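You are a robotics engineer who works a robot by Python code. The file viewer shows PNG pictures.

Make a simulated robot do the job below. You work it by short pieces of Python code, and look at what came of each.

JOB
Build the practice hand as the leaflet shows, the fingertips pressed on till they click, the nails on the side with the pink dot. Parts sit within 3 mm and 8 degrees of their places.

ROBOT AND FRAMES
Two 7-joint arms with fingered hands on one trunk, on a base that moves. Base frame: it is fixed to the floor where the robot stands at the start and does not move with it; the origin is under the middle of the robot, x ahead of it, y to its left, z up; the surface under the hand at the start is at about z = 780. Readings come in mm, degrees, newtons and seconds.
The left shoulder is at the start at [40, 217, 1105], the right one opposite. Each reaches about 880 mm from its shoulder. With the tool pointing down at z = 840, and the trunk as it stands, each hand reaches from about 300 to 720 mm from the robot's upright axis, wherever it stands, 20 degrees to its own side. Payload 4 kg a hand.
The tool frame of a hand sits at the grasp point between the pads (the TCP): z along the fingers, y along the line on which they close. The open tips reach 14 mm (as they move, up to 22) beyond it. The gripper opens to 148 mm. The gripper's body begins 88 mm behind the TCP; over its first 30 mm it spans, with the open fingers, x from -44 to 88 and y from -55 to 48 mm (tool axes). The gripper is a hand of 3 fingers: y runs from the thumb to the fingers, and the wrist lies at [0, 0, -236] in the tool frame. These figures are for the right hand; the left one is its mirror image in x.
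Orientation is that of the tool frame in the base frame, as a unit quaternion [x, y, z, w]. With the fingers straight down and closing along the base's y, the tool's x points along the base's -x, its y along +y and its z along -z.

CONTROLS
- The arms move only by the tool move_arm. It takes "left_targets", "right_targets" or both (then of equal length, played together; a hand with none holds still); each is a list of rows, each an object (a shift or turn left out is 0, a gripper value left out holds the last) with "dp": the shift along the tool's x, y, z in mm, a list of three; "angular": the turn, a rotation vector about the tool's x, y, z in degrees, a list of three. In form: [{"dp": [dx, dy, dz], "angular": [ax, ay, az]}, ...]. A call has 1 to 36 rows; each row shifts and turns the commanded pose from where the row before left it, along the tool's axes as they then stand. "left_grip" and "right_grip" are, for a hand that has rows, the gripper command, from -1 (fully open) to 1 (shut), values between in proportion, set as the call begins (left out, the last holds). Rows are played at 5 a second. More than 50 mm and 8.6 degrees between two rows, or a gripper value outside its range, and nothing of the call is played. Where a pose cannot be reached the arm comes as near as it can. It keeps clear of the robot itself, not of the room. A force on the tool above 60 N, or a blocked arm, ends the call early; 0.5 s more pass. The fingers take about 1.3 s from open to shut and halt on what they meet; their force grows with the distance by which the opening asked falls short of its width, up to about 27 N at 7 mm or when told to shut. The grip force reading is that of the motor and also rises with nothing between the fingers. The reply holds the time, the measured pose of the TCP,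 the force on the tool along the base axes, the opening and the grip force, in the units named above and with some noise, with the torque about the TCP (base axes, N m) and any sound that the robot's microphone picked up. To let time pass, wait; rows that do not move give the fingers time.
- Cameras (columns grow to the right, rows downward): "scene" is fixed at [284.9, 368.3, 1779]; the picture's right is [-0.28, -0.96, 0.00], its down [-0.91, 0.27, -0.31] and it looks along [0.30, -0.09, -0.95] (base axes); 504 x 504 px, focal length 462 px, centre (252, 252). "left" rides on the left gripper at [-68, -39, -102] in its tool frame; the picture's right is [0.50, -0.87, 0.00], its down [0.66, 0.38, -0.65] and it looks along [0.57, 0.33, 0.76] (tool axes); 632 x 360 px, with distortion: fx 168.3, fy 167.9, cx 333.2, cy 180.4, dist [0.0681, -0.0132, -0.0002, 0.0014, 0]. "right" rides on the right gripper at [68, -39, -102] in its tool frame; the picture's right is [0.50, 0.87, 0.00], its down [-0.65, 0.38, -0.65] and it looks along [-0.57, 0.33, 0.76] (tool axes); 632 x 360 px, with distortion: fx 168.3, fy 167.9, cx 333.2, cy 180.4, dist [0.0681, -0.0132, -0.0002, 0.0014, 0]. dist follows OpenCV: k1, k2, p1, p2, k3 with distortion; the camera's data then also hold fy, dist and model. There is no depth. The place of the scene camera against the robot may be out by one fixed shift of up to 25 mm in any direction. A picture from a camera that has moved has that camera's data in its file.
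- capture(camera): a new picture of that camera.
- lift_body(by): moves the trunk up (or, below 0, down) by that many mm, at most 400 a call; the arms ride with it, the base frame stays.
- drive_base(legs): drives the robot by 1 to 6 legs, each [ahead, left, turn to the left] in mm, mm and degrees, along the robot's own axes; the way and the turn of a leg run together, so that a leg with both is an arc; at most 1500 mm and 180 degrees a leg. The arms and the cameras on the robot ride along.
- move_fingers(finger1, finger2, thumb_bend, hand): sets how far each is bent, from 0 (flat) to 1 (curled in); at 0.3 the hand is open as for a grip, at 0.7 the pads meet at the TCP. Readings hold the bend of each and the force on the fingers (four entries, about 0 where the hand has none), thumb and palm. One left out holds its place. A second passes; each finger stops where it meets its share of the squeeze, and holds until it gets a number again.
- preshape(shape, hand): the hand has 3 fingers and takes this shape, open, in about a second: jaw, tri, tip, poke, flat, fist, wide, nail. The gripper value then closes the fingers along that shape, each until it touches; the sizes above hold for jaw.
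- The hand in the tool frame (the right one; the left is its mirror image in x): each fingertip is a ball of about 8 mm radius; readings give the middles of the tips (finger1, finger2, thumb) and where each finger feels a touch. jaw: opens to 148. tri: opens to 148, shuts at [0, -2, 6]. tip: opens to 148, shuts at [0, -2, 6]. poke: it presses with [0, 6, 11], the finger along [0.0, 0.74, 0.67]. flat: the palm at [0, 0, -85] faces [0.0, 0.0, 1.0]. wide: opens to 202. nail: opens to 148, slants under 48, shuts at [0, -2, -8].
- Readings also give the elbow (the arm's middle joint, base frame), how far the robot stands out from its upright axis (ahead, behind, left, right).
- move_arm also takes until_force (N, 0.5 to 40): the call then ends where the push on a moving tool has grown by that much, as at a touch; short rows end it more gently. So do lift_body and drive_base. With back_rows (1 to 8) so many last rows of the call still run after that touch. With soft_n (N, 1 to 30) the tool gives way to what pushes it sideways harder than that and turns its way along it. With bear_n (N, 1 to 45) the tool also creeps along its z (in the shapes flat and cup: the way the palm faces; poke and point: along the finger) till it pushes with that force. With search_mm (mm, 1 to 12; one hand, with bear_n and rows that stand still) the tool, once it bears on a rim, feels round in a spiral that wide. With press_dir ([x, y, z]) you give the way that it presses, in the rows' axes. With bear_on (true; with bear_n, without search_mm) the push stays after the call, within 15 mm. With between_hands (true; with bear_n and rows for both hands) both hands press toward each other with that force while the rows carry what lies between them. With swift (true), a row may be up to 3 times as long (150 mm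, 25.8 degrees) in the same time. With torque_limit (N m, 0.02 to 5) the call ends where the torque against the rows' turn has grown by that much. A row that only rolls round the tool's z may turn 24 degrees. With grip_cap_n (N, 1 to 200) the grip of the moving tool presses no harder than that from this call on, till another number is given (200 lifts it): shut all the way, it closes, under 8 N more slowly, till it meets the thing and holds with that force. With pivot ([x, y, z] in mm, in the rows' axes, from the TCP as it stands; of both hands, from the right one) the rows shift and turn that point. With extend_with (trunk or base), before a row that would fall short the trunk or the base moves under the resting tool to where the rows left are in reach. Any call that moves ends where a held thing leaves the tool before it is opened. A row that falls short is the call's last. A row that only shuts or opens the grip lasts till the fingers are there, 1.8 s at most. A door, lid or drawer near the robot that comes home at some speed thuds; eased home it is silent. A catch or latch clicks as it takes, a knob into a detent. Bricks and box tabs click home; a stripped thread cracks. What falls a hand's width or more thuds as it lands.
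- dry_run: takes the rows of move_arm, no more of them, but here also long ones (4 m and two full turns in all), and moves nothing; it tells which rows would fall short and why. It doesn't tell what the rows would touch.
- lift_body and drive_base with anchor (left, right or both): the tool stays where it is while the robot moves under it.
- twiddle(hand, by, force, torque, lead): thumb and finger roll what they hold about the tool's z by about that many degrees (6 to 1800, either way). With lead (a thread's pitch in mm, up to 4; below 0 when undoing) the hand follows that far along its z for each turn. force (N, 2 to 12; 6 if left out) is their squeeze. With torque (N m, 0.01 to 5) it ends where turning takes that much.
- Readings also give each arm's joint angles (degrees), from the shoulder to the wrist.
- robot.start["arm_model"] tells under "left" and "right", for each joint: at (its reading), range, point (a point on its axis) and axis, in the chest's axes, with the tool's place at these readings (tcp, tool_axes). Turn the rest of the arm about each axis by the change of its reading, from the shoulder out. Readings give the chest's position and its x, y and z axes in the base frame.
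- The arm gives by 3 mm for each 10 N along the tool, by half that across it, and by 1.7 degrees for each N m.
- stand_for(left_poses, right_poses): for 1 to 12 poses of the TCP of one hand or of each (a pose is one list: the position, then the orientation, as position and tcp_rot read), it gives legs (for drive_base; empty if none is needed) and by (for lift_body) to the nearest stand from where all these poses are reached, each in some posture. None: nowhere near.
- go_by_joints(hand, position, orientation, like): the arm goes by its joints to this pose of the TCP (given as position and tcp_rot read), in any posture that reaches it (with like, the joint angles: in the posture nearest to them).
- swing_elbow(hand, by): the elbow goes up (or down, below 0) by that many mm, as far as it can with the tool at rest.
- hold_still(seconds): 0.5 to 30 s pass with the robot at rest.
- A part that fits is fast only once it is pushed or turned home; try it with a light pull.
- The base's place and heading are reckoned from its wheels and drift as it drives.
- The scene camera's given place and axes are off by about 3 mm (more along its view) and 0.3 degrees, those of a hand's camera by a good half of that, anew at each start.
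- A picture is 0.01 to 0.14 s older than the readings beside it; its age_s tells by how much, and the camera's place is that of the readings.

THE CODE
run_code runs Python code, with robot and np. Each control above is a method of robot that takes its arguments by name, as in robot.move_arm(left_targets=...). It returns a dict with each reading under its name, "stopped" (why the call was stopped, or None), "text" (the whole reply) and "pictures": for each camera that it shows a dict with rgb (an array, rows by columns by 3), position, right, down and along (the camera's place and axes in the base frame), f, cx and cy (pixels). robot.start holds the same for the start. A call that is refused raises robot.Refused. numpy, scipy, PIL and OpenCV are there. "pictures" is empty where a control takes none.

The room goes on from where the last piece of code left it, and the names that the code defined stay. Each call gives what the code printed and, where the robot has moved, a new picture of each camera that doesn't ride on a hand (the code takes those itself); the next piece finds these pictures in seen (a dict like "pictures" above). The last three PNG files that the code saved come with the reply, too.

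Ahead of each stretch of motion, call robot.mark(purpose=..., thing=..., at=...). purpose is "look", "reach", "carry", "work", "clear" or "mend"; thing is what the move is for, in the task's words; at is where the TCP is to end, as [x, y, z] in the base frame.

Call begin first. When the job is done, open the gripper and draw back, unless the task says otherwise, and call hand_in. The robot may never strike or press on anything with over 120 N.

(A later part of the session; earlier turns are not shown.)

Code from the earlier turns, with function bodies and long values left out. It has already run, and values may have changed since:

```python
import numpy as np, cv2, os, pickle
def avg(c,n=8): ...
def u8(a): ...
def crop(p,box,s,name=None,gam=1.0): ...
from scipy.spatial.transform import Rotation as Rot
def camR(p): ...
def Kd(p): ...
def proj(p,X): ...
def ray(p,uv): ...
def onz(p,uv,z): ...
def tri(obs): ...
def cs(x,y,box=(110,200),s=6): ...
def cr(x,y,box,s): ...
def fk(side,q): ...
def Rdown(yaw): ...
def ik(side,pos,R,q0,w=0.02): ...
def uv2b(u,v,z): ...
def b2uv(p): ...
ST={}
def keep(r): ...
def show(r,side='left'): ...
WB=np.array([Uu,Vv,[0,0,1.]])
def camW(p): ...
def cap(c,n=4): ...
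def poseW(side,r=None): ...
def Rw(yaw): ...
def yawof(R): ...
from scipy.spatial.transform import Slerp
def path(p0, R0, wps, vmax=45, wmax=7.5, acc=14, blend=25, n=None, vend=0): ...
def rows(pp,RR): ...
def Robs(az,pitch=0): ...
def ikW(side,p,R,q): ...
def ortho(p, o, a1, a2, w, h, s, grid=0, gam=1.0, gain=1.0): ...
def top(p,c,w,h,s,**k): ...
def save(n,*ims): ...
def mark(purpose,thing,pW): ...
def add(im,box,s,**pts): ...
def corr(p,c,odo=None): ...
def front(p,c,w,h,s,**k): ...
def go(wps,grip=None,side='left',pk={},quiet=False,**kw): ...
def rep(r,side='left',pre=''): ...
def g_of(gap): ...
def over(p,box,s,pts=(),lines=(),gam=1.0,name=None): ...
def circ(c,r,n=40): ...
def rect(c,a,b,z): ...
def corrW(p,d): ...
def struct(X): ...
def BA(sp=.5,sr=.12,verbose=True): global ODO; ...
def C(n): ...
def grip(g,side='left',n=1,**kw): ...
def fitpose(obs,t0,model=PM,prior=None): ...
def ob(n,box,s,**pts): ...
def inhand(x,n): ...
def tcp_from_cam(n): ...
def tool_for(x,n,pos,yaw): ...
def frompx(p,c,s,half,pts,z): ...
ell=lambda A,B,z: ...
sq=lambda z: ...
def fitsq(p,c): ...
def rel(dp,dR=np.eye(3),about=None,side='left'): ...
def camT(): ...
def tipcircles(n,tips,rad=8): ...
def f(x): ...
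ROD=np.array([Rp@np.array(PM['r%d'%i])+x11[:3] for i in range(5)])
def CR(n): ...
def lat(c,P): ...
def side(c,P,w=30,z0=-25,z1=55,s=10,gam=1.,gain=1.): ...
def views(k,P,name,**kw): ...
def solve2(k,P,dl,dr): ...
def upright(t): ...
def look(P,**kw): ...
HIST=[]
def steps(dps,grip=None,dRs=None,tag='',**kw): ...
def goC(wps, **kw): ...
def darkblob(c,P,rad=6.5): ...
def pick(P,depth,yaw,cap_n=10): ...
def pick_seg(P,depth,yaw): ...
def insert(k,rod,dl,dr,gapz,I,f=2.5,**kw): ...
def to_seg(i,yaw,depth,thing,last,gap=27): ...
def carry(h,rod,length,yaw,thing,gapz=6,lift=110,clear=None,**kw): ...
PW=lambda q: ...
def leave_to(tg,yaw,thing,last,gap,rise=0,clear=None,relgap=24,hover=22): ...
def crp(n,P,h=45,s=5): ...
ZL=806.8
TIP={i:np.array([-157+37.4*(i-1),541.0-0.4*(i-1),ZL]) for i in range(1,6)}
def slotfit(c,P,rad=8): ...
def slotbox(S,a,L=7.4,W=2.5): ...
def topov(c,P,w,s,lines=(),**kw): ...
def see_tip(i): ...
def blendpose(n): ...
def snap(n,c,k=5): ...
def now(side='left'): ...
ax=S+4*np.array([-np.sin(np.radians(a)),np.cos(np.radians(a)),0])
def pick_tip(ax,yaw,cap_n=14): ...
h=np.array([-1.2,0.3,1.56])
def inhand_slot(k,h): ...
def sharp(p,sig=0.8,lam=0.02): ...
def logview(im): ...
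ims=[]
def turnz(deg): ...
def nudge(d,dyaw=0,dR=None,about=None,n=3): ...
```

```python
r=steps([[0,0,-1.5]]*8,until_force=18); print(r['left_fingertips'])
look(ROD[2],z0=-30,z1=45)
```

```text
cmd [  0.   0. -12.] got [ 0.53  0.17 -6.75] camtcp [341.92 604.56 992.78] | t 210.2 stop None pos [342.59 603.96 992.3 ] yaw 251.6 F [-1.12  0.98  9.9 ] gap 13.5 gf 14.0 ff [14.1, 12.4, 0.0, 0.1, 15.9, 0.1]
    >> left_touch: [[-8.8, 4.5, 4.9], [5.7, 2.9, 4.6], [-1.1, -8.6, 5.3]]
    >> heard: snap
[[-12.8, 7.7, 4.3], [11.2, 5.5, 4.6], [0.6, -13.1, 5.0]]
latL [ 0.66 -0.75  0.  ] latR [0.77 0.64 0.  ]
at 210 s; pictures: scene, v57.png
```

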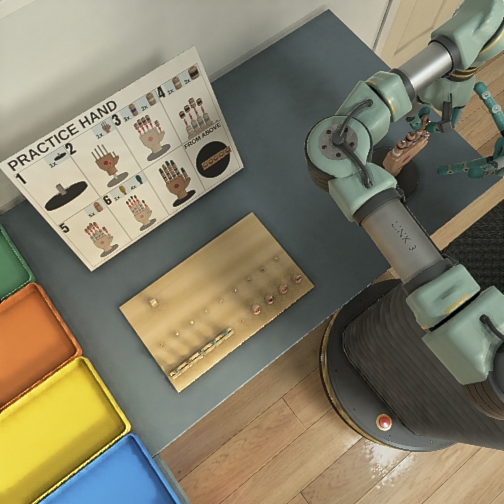

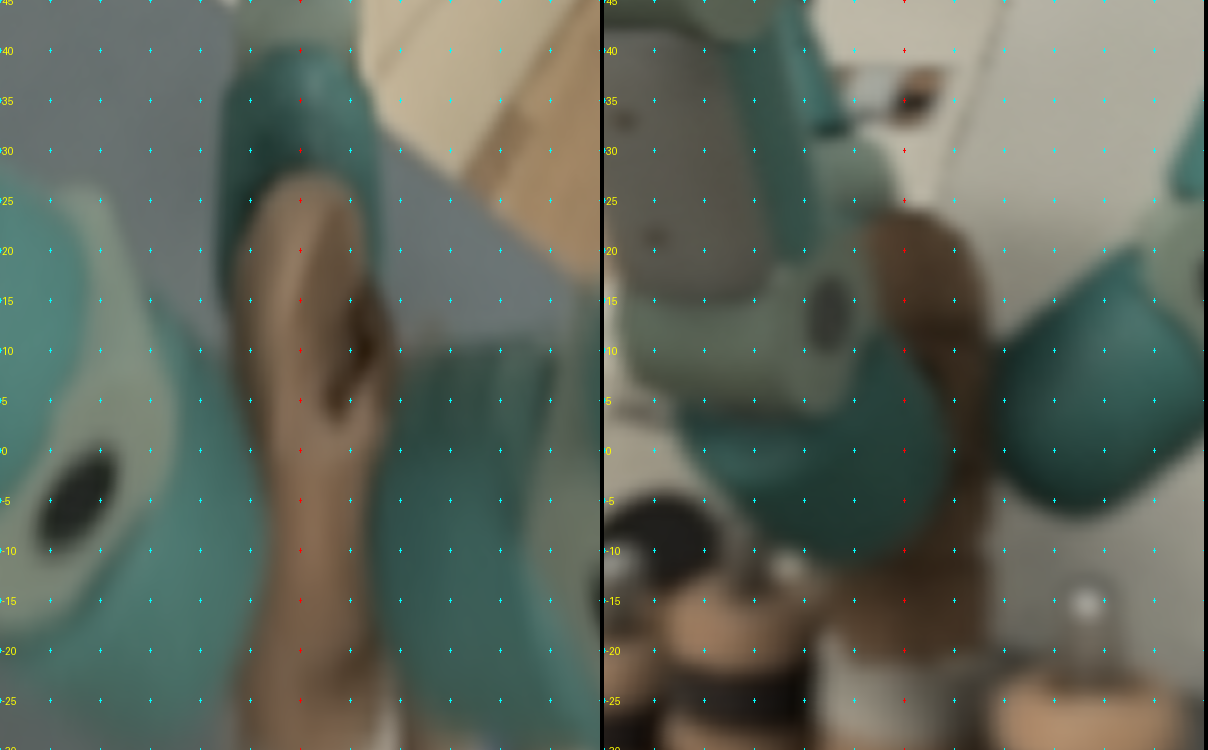

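```python
r=steps([[0,0,2]]*3+[[0,0,0]]*3)
look(ROD[2],z0=-30,z1=45)
```

```text
cmd [0 0 6] got [-0.79 -0.34  0.31] camtcp [341.13 604.22 993.08] | t 212.0 stop None pos [341.79 604.39 992.8 ] yaw 251.6 F [-0.63  0.57  1.6 ] gap 14.4 gf 14.3 ff [12.9, 11.6, 0.0, 0.1, 14.3, 0.0]
    >> left_mean force: [0.09, 0.08, 1.7]
    >> left_touch: [[-8.8, 4.2, 5.1], [6.7, 3.0, 4.5], [-0.8, -7.7, 5.4]]
    >> right_mean force: [0.03, 0.13, -0.08]
latL [ 0.66 -0.75  0.  ] latR [0.77 0.64 0.  ]
at 212 s; pictures: scene, v58.png
```

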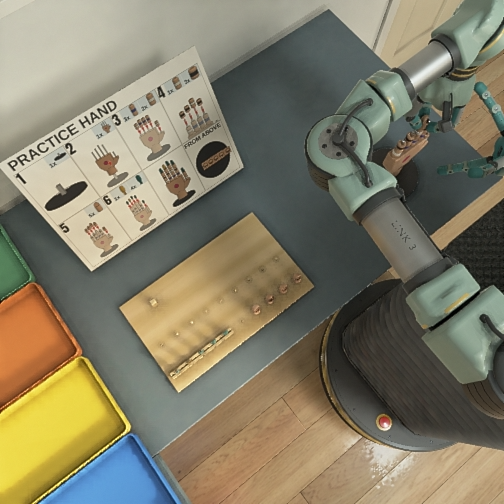

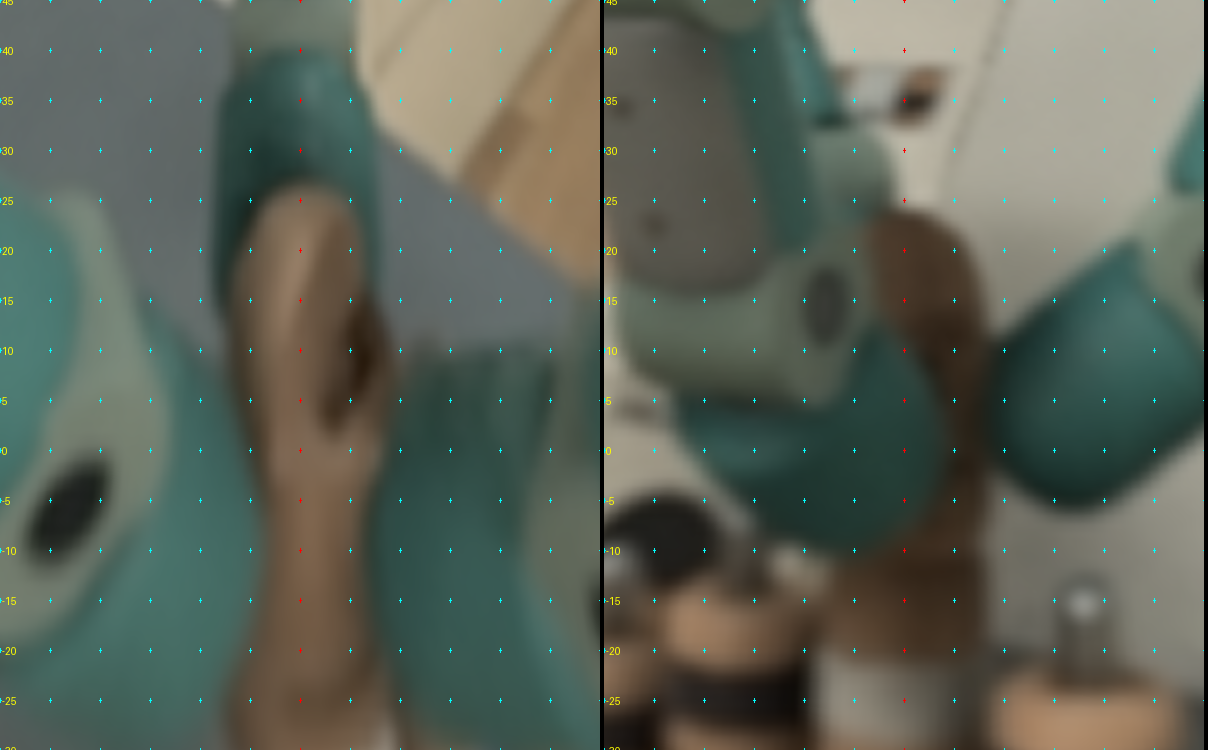

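```python
r=steps([[0,0,1.6]]*2+[[0,0,0]]*3)
look(ROD[2],z0=-30,z1=45)
```

```text
cmd [0.  0.  3.2] got [0.01 1.43 3.55] camtcp [341.14 605.66 996.64] | t 213.6 stop None pos [340.82 605.74 995.4 ] yaw 251.6 F [-0.18 -0.47 -1.6 ] gap 14.1 gf 14.2 ff [12.7, 9.9, 0.0, 0.0, 13.5, 0.0]
    >> left_mean force: [-0.35, 0.0, -2.2]
    >> left_touch: [[-9.1, 4.8, 5.8], [6.9, 2.9, 4.6], [-0.3, -7.2, 4.7]]
    >> right_mean force: [0.06, 0.07, 0.11]
latL [ 0.65 -0.76  0.  ] latR [0.77 0.64 0.  ]
at 214 s; pictures: scene, v59.png
```

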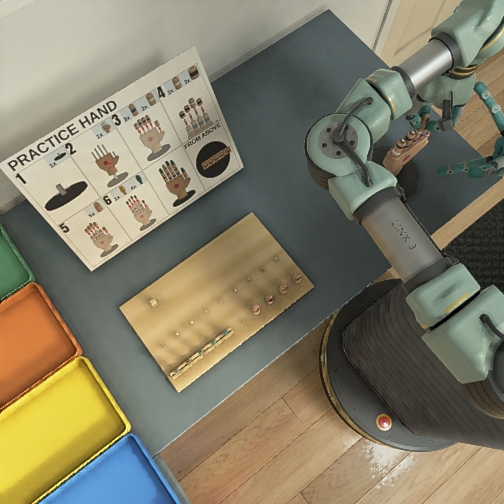

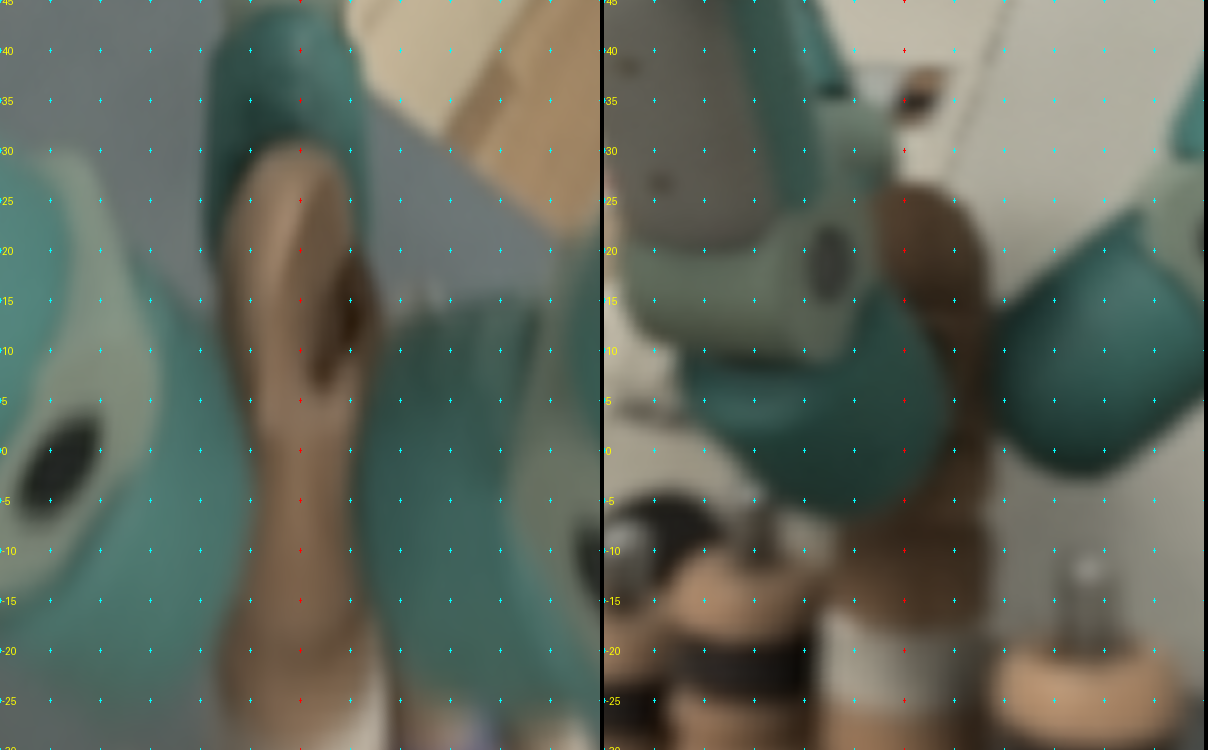

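```python
r=steps([[0,0,-1.9]]*2)
CLR=ROD[2][2]+24
leave_to(TIP[2]+[0,0.5,2],267,'fingertip','fingertip',27,clear=CLR,hover=32)
ax,a=see_tip(2)
```

```text
cmd [ 0.   0.  -3.8] got [ 0.65 -1.71 -2.79] camtcp [341.79 603.94 993.85] | t 214.6 stop None pos [341.94 604.22 993.2 ] yaw 251.6 F [0.33 0.3  1.6 ] gap 14.2 gf 14.1 ff [13.0, 10.7, 0.0, 0.1, 13.6, 0.0]
    >> left_touch: [[-8.7, 3.8, 5.1], [5.6, 3.6, 4.8], [-0.9, -7.8, 5.1]]
open | t 216.0 stop None pos [340.31 603.36 992.8 ] yaw 251.6 F [0.44 0.58 0.6 ] gap 24.9 gf 0.1 ff [0.1, 0.1, 0.1, 0.0, 0.0, 0.0]
    >> left_mean force: [0.14, -0.01, 0.65]
    >> right_mean force: [0.04, -0.16, -0.11]
camtcp [-119.22  538.38  839.59] err [ 0.38 -2.72 -1.21] tilt [-0.04 -0.17] | t 220.6 stop None pos [-118.93  537.92  838.8 ] yaw 267.5 F [0.89 0.08 0.9 ] gap 29.0 gf 0.0 ff [0.0, 0.0, 0.0, 0.1, 0.0, 0.0]
slot [-120.79  537.62  806.8 ] yaw -7.4293494595220695 size [6.64 2.92] axis [-120.28  541.59  806.8 ] [-0.68  0.99  0.  ]
at 221 s; pictures: scene, v60.png
```

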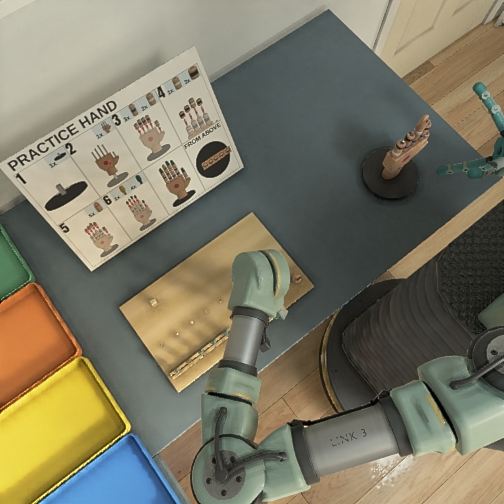

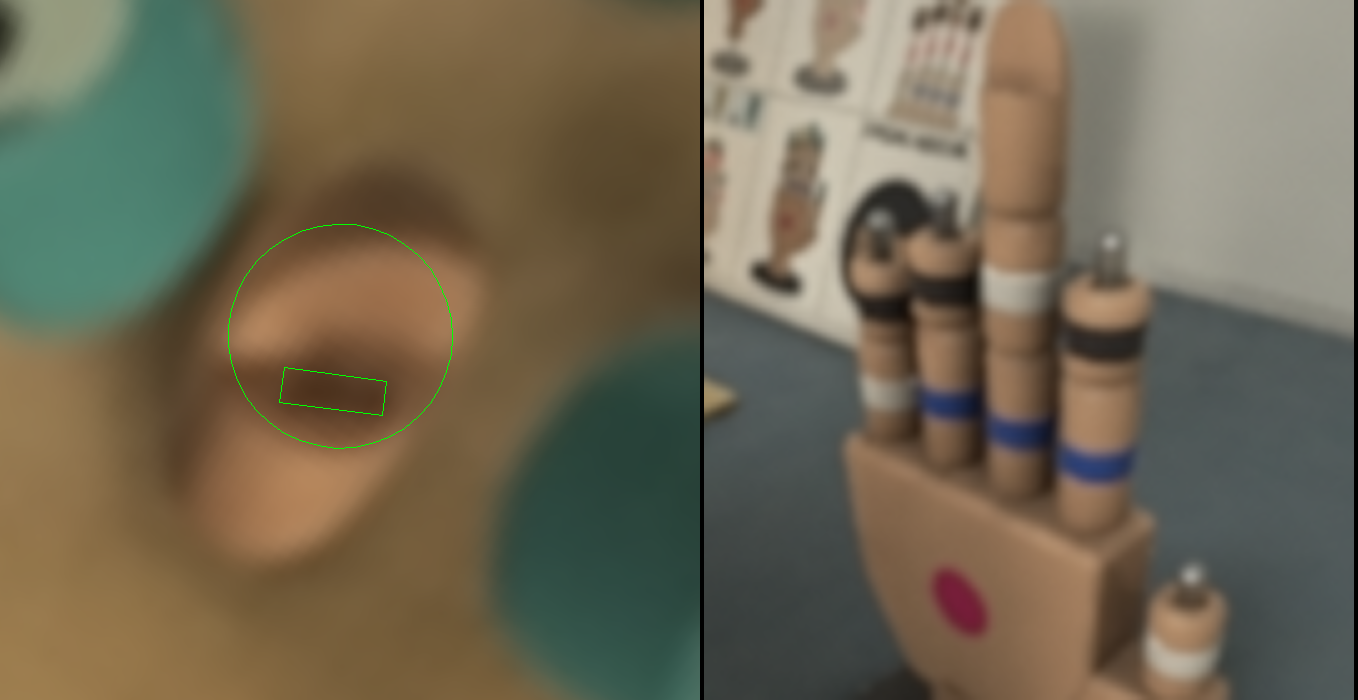

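```python
def pick_tip(ax,yaw,cap_n=14):
    k,c,p,R=pick(ax,4.5,yaw,cap_n); c=snap('L%d'%k,'left',14); p,R=tcp_from_cam('L%d'%k)
    T=np.array([t for t in ST['left_touch']],float) if False else None
    h=R.T@(ax-p); print('axis in tool (expected)',h)
    save('g%d.png'%k,logview(top(sharp(c),ax,14,14,20)),topov(sharp(c),ax,14,20,[circ(ax,8)],gam=.7)); return h
def look_tip(k,h):
    c=sharp(snap('L%d'%k,'left',16)); p,R=tcp_from_cam('L%d'%k); A0=p+R@h
    save('g%d.png'%k,logview(top(c,A0,14,14,20)),top(c,A0,14,14,20,gam=.7,grid=2)); print('tool yaw',yawof(R),'A0',A0)
h=pick_tip(np.array([-120.2,541.3,ZL]),267)
h[:2]*=.5
k=carry(h,ROD[1],19,270,'fingertip',gapz=7,clear=ROD[1][2]+3)
look_tip(k,h)
```

```text
camtcp [-119.47  542.53  809.64] err [0.73 1.23 1.34] tilt [-0.09 -0.17] | t 221.9 stop None pos [-119.21  541.57  809.  ] yaw 267.0 F [-0.15  0.7  -0.7 ] gap 29.0 gf 0.1 ff [0.0, 0.1, 0.0, 0.0, 0.0, 0.1]
grip | t 223.3 stop None pos [-119.34  541.52  809.2 ] yaw 267.0 F [-0.15  0.17  0.  ] gap 14.8 gf 9.6 ff [8.2, 7.7, 0.0, 0.0, 7.9, 0.0]
    >> left_mean force: [-0.16, -0.19, 0.11]
    >> left_touch: [[-7.7, 4.0, 5.1], [6.0, 2.5, 4.6], [-1.5, -9.0, 4.5]]
    >> right_mean force: [0.05, 0.08, 0.0]
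   tips [[-12.2, 7.6, 5.1], [11.0, 5.7, 5.5], [-0.5, -15.3, 4.8]]
axis in tool (expected) [-1.22 -0.54  3.01]
camtcp [ 318.6   601.5  1003.84] err [ 0.47 -2.97  0.11] tilt [0.12 0.24] | t 228.5 stop None pos [ 318.74  601.54 1003.4 ] yaw 269.8 F [-0.26 -0.11  0.7 ] gap 15.2 gf 9.9 ff [8.1, 6.0, 0.1, 0.0, 9.5, 0.0]
    >> left_touch: [[-9.4, 3.0, 5.1], [5.7, 2.9, 5.4], [-1.0, -9.0, 5.3]]
latL [ 0.87 -0.49  0.  ] latR [0.71 0.7  0.  ]
tool yaw 269.8268737830541 A0 [ 318.33  600.9  1000.83]
at 228 s; pictures: scene, g61.png, v62.png, g62.png
```

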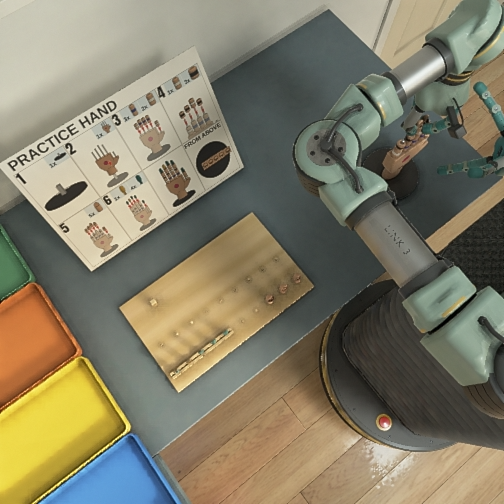

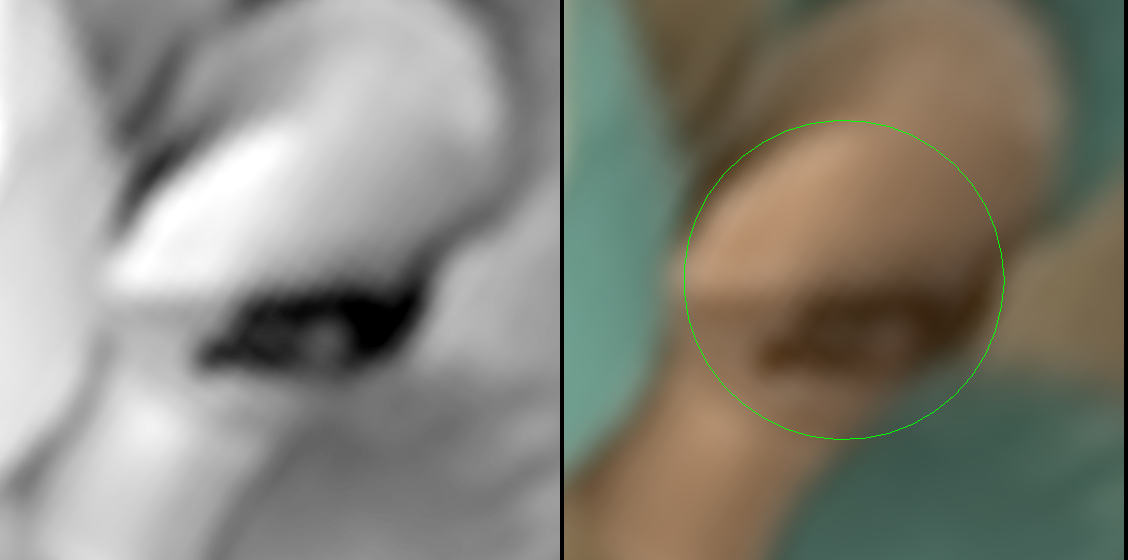

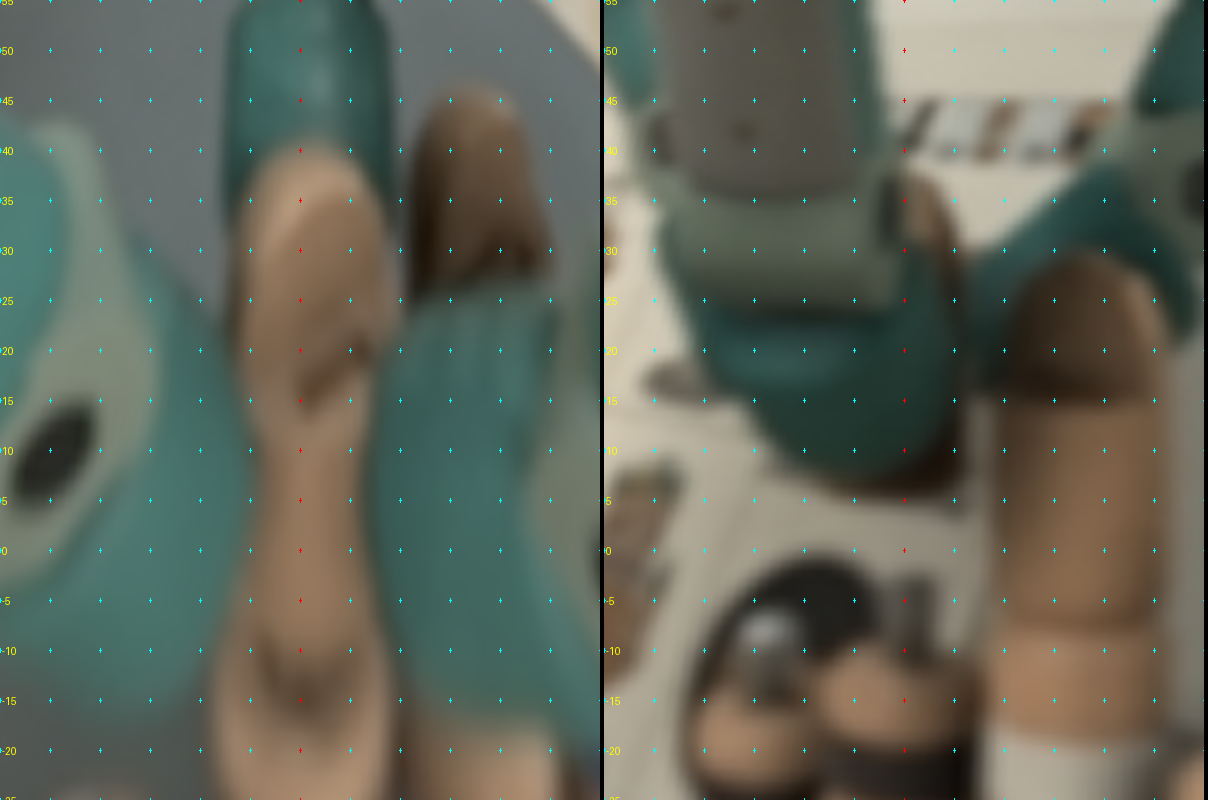

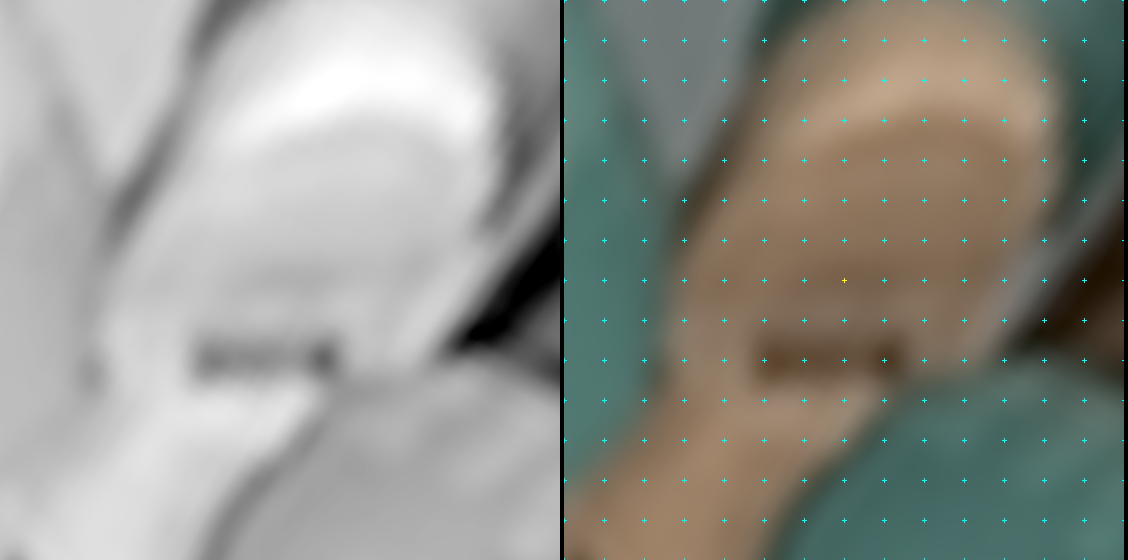

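```python
nudge([0.7,2.1,-5],1)
look(ROD[1],z0=-30,z1=45)
```

```text
cmd [ 0.7  2.1 -5. ] got [-0.15  2.12 -4.97] | t 229.3 stop None pos [318.98 602.95 998.3 ] yaw 270.8 F [ 0.45 -0.5   0.4 ] gap 15.2 gf 9.4 ff [8.1, 6.0, 0.0, 0.1, 9.4, 0.0]
    >> left_touch: [[-7.7, 2.6, 4.7], [5.1, 3.0, 4.5], [-1.4, -9.4, 4.9]]
latL [ 0.87 -0.49  0.  ] latR [0.71 0.7  0.  ]
at 229 s; pictures: scene, v63.png
```

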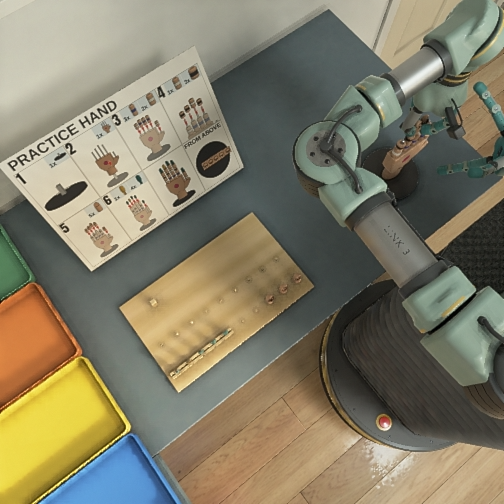

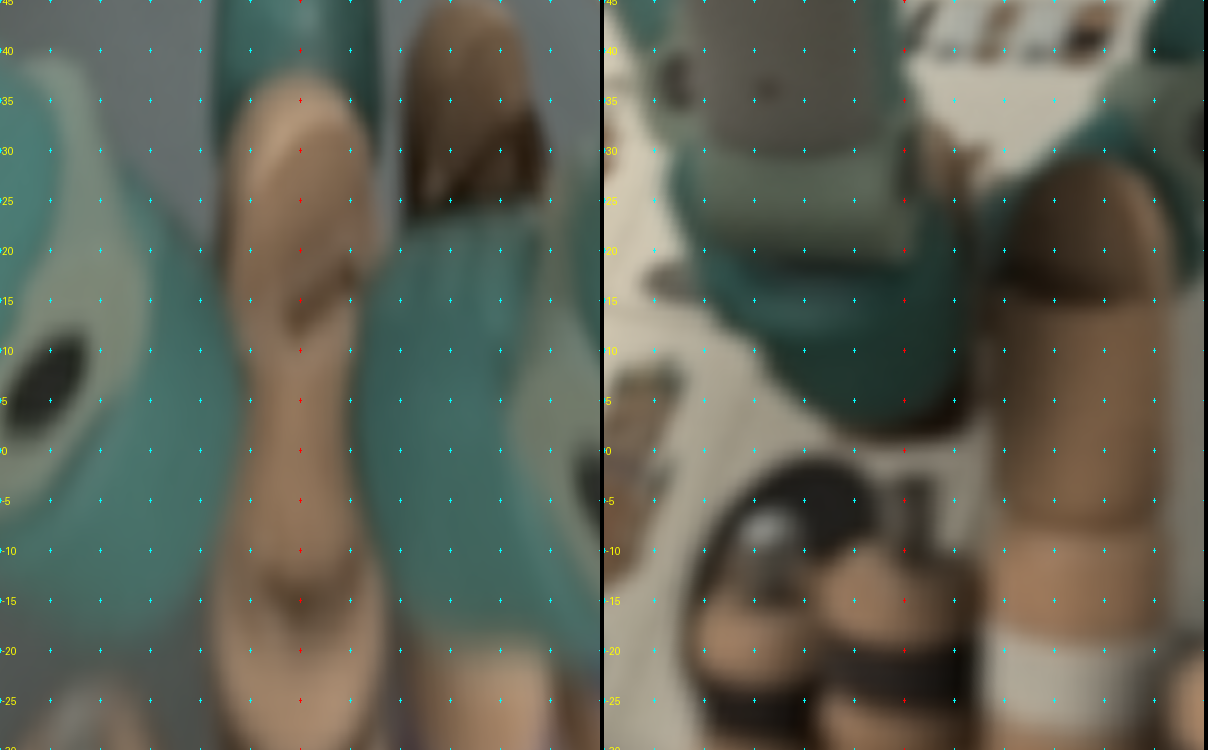

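```python
mark('work','fingertip',now()[0]-[0,0,13])
r=steps([[0.35,0.45,-1.5]]*2+[[0,0,-2]]*6,until_force=3)
look(ROD[1],z0=-30,z1=45)
```

```text
cmd [  0.7   0.9 -15. ] got [ 0.2   0.47 -6.37] camtcp [318.64 604.09 992.5 ] | t 231.0 stop stopped in row 6 (left hand): the force on the tool changed by as much as was asked; the commanded pose now lies on the row's line, as far along as the tool got pos [319.21 603.82 992.9 ] yaw 270.8 F [-0.17 -0.15 -0.5 ] gap 15.5 gf 11.8 ff [10.1, 7.6, 0.0, 0.0, 11.8, 0.0]
    >> left_touch: [[-8.1, 3.7, 5.3], [7.1, 2.8, 4.5], [-1.5, -8.9, 4.8]]
    >> stopped in row 6 (left hand): the force on the tool changed by as much as was asked; the commanded pose now lies on the row's line, as far along as the tool got
latL [ 0.87 -0.49  0.  ] latR [0.71 0.71 0.  ]
at 231 s; pictures: scene, v64.png
```

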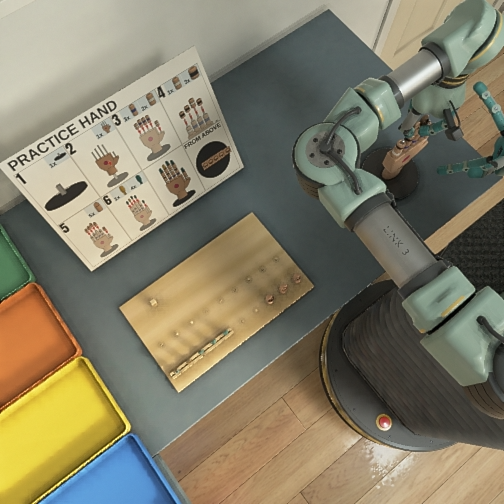

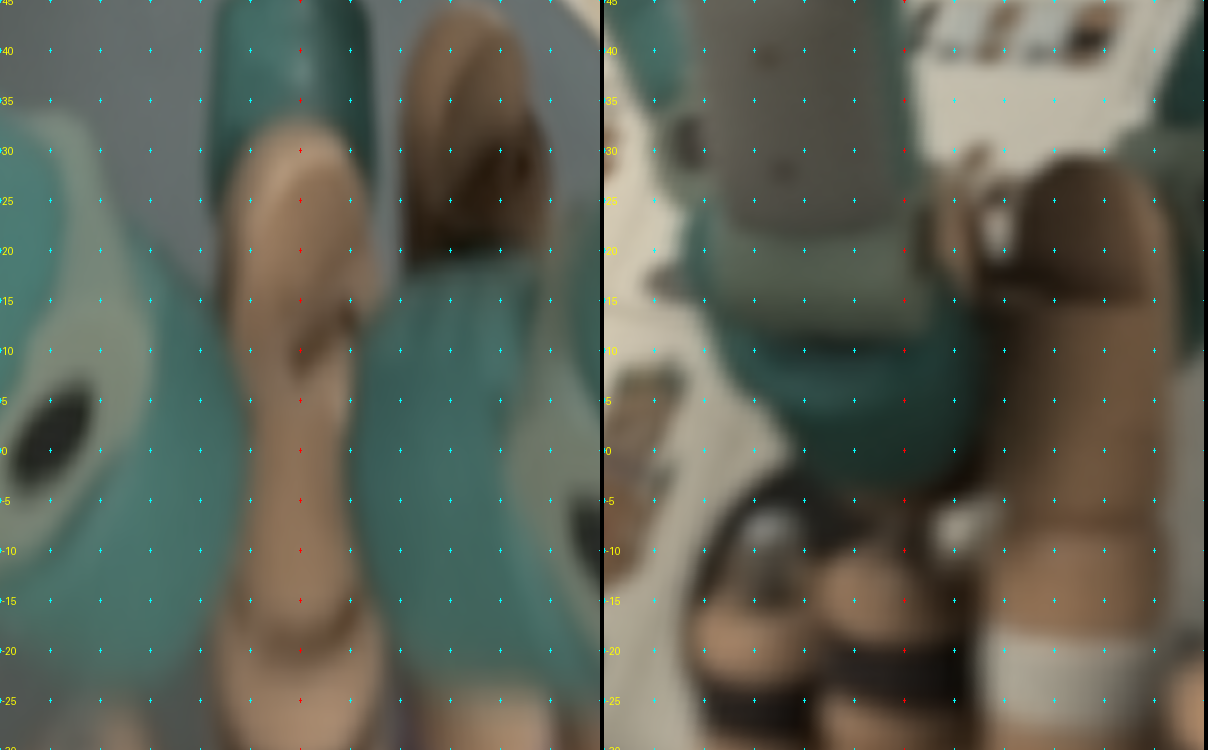

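```python
def press_and_pull(rod,depth=13):
    z0=now()[0][2]
    r=steps([[0,0,-depth/8]]*8,until_force=18); snapd='snap' in r['text'] or 'click' in r['text']
    if not snapd: look(rod,z0=-30,z1=45); return False
    F=(WB@np.array(r['left_ft_force']))[2]; z1=now()[0][2]
    up=max(2.0,(depth-(z0-z1) if r['stopped'] is None else 1)+2.0); print('up',up)
    r=steps([[0,0,up/4]]*4+[[0,0,0]]*2); look(rod,z0=-30,z1=45); print('risen',now()[0][2]-z1); return True
ok=press_and_pull(ROD[1])
```

```text
cmd [  0.   0. -13.] got [ 0.88  0.22 -8.31] camtcp [319.52 604.32 984.19] | t 232.9 stop None pos [319.3  604.33 983.2 ] yaw 270.6 F [ 0.52  0.23 10.1 ] gap 15.6 gf 13.8 ff [12.6, 12.0, 0.0, 0.0, 14.5, 0.0]
    >> left_touch: [[-7.9, 4.2, 5.1], [7.4, 3.5, 5.2], [-1.6, -8.4, 4.9]]
    >> heard: snap
up 6.692317106438736
cmd [0.   0.   6.69] got [-0.39 -0.01  2.87] camtcp [319.13 604.31 987.06] | t 234.2 stop None pos [319.19 604.05 986.7 ] yaw 270.6 F [-0.32  1.09 -2.4 ] gap 15.5 gf 13.8 ff [10.9, 11.1, 0.1, 0.0, 11.9, 0.0]
    >> left_mean force: [0.1, -0.05, -2.31]
    >> left_touch: [[-6.6, 4.8, 4.4], [6.9, 3.9, 5.1], [1.1, -8.4, 5.0]]
    >> right_mean force: [0.32, -0.01, 0.19]
latL [ 0.87 -0.49  0.  ] latR [0.71 0.71 0.  ]
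risen 2.865936950218611
at 234 s; pictures: scene, v65.png
```

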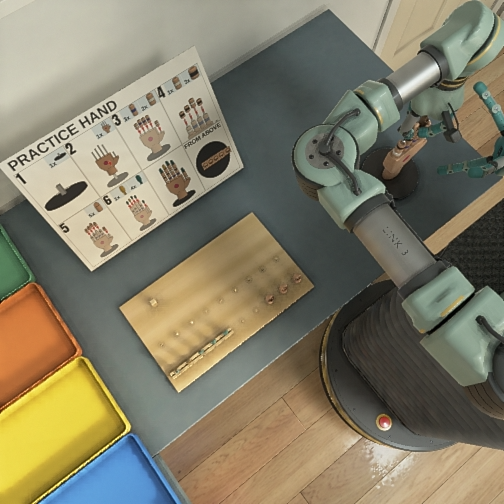

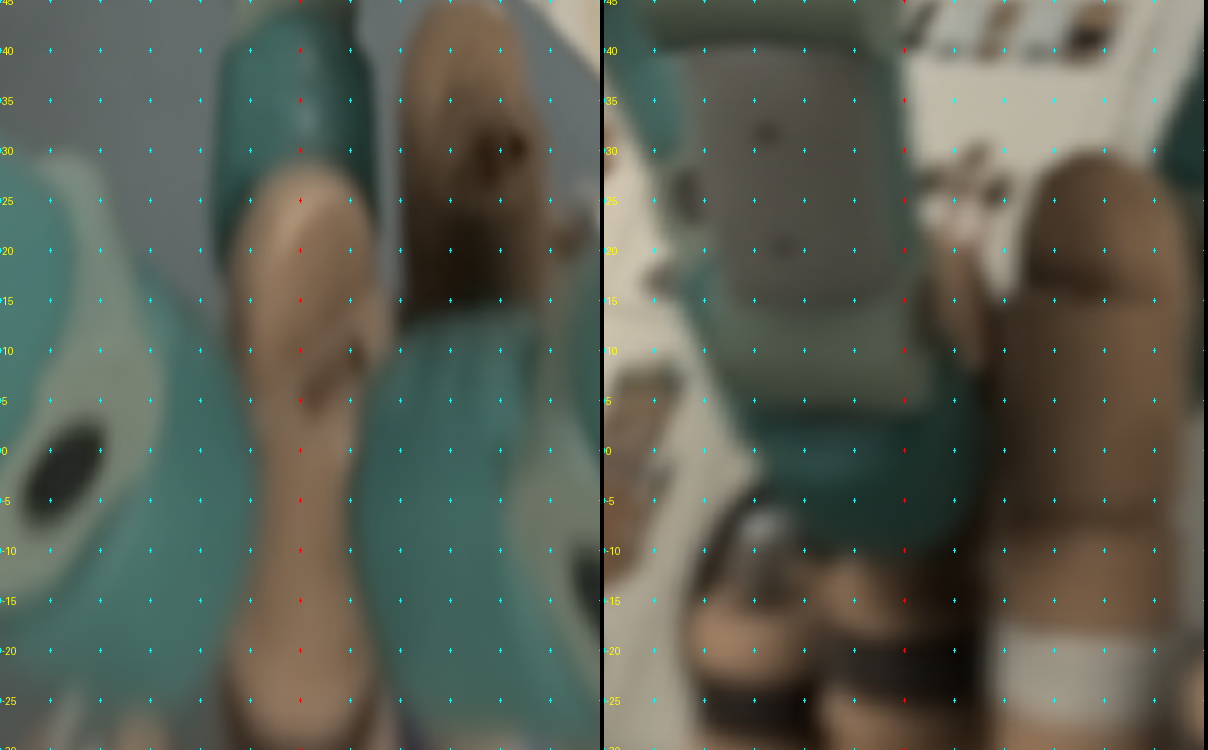

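```python
r=steps([[0,0,-1.6]])
leave_to(TIP[3]+[0,1,2],267,'fingertip','fingertip',27,clear=CLR,hover=32)
ax,a=see_tip(3)
```

```text
cmd [ 0.   0.  -1.6] got [-0.02 -0.67 -0.41] camtcp [319.11 603.63 986.65] | t 234.7 stop None pos [319.05 603.67 986.4 ] yaw 270.6 F [ 0.39 -0.37 -0.9 ] gap 15.5 gf 14.1 ff [11.0, 11.3, 0.0, 0.0, 12.1, 0.0]
    >> left_touch: [[-6.3, 4.6, 4.8], [6.1, 4.3, 5.2], [-0.5, -8.6, 4.8]]
open | t 236.1 stop None pos [319.01 603.58 986.6 ] yaw 270.6 F [-0.17  0.39 -0.2 ] gap 22.8 gf 0.1 ff [0.0, 0.1, 0.0, 0.0, 0.0, 0.0]
    >> left_mean force: [-0.27, -0.14, -0.02]
    >> right_mean force: [-0.03, 0.18, 0.05]
camtcp [-79.86 539.3  838.35] err [ 2.34 -1.9  -2.45] tilt [0.26 0.2 ] | t 240.6 stop None pos [-79.4  538.68 838.2 ] yaw 267.0 F [-0.18 -0.47 -0.1 ] gap 27.1 gf 0.1 ff [0.1, 0.0, 0.0, 0.0, 0.0, 0.0]
slot [-82.   536.86 806.8 ] yaw -4.069109364594712 size [7.43 2.74] axis [-81.71 540.85 806.8 ] [0.49 0.65 0.  ]
at 241 s; pictures: scene, v66.png
```

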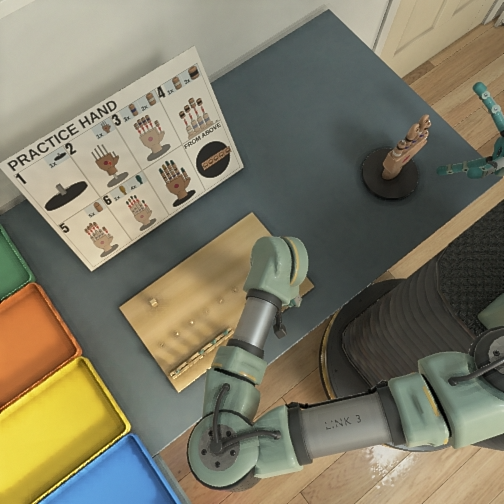

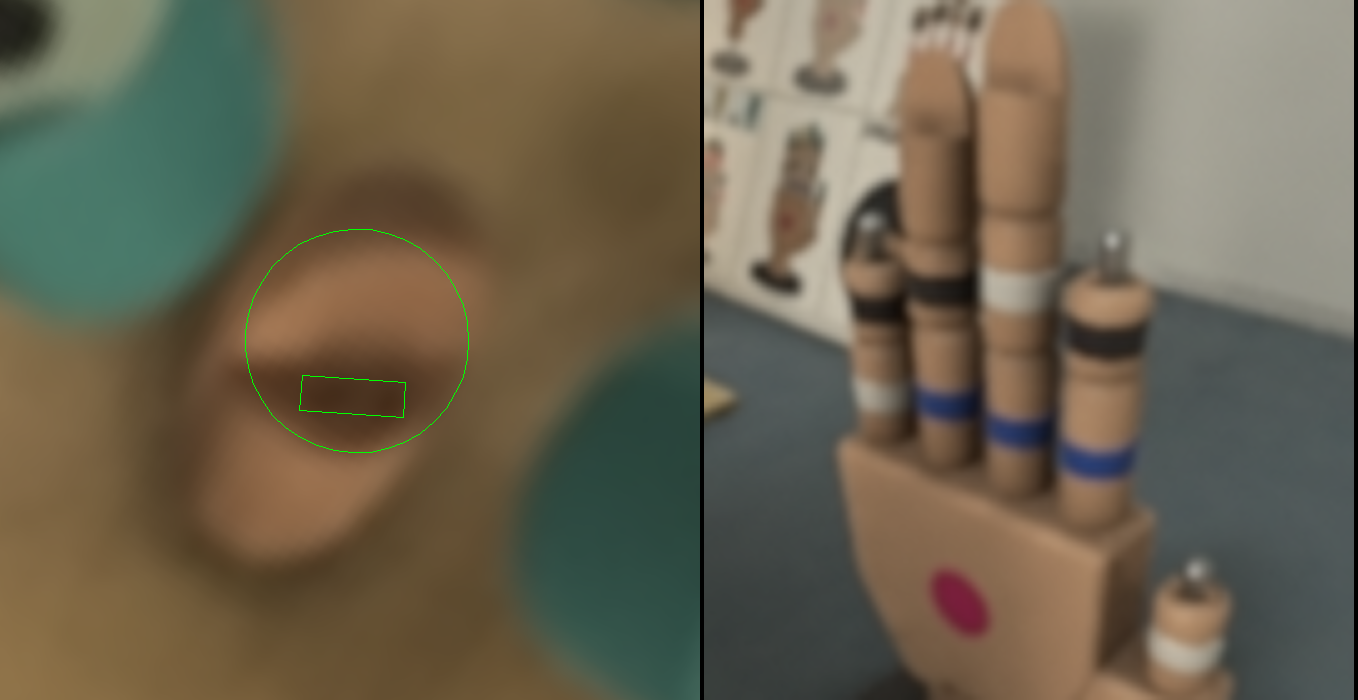

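```python
h=pick_tip(np.array([-81.6,540.5,ZL-.5]),267); h[2]-=.5
h[:2]*=.5
k=carry(h,ROD[0]+[-.5,-.5,0],19,271,'fingertip',gapz=7,clear=ROD[1][2]+3)
look_tip(k,h)
```

```text
camtcp [-82.43 541.46 808.04] err [-0.83  0.96  0.24] tilt [ 0.01 -0.45] | t 241.9 stop None pos [-82.63 541.67 807.7 ] yaw 267.1 F [1.19 0.28 1.1 ] gap 27.1 gf 0.0 ff [0.0, 0.0, 0.1, 0.1, 0.1, 0.0]
grip | t 243.3 stop None pos [-82.57 541.54 807.7 ] yaw 267.1 F [-0.18 -1.   -1.  ] gap 14.0 gf 14.0 ff [11.9, 12.0, 0.1, 0.0, 11.5, 0.1]
    >> left_mean force: [-0.06, 0.01, 0.23]
    >> left_touch: [[-7.1, 4.7, 4.6], [8.2, 3.9, 5.2], [-0.1, -8.6, 4.9]]
    >> right_mean force: [-0.05, -0.1, -0.06]
   tips [[-12.3, 7.2, 4.2], [13.5, 5.7, 5.3], [-0.2, -13.1, 5.4]]
axis in tool (expected) [-0.79  0.82  1.69]
camtcp [293.67 603.   994.27] err [-1.22 -0.33  1.25] tilt [-0.22  0.32] | t 248.1 stop None pos [294.26 602.15 993.9 ] yaw 271.0 F [-0.07 -0.19 -0.2 ] gap 13.5 gf 14.4 ff [12.7, 11.9, 0.0, 0.1, 11.4, 0.0]
    >> left_touch: [[-6.4, 5.3, 4.3], [7.3, 4.9, 4.8], [0.1, -8.3, 4.7]]
latL [ 0.87 -0.5   0.  ] latR [0.66 0.75 0.  ]
tool yaw 271.1179227128752 A0 [294.08 602.62 993.07]
at 248 s; pictures: scene, g67.png, v68.png, g68.png
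```

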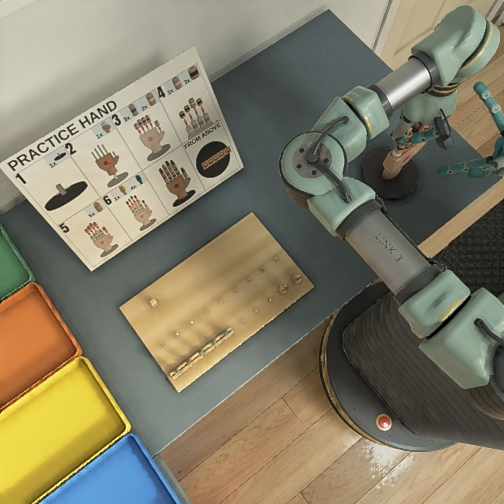

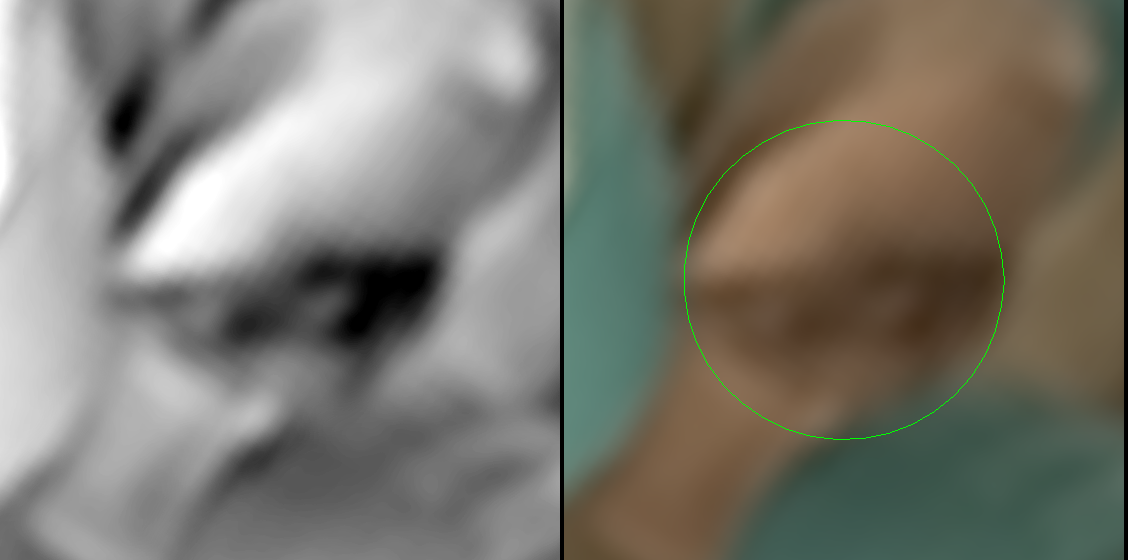

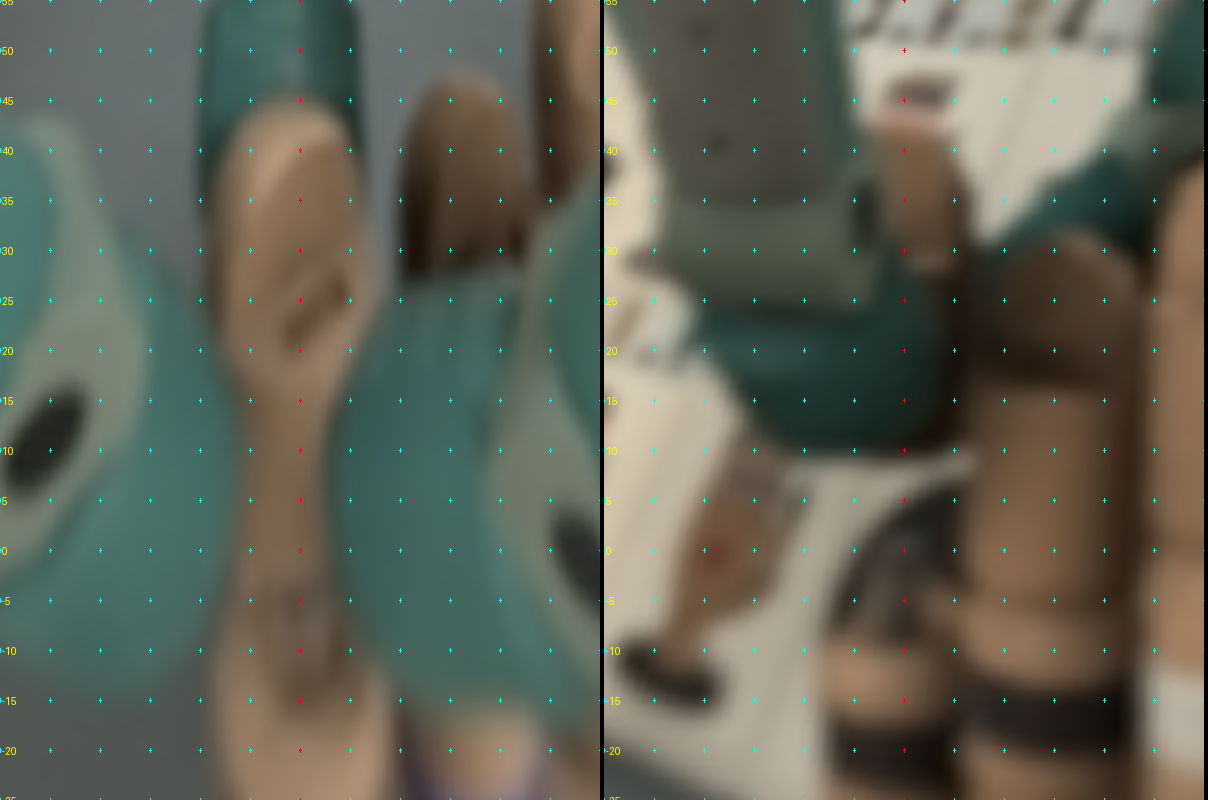

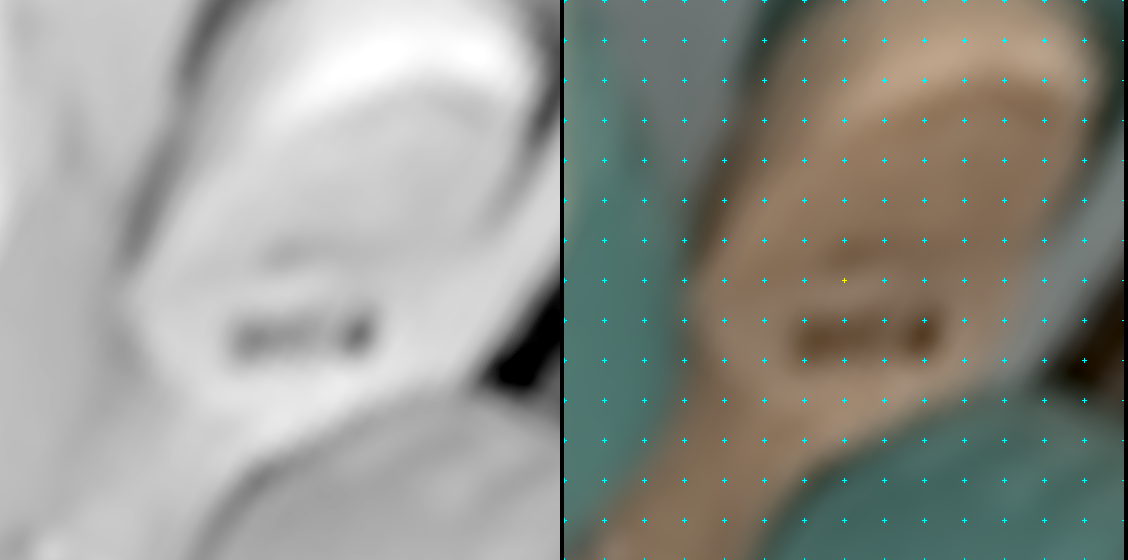

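```python
mark('work','fingertip',now()[0]-[0,0,18])
r=steps([[0.5,-0.1,-2.3]]*3+[[0,0,-2]]*7,until_force=3)
look(ROD[0],z0=-30,z1=45)
```

```text
cmd [  1.5  -0.3 -20.9] got [  3.05   1.27 -13.31] camtcp [296.72 604.27 980.96] | t 250.1 stop stopped in row 7 (left hand): the force on the tool changed by as much as was asked; the commanded pose now lies on the row's line, as far along as the tool got pos [297.06 604.06 980.5 ] yaw 271.0 F [0.35 0.08 0.4 ] gap 13.8 gf 13.9 ff [13.2, 13.0, 0.0, 0.0, 12.1, 0.0]
    >> left_touch: [[-7.0, 4.8, 4.7], [8.0, 3.4, 5.2], [-0.3, -8.3, 5.4]]
    >> stopped in row 7 (left hand): the force on the tool changed by as much as was asked; the commanded pose now lies on the row's line, as far along as the tool got
latL [ 0.88 -0.48  0.  ] latR [0.66 0.75 0.  ]
at 250 s; pictures: scene, v69.png
```

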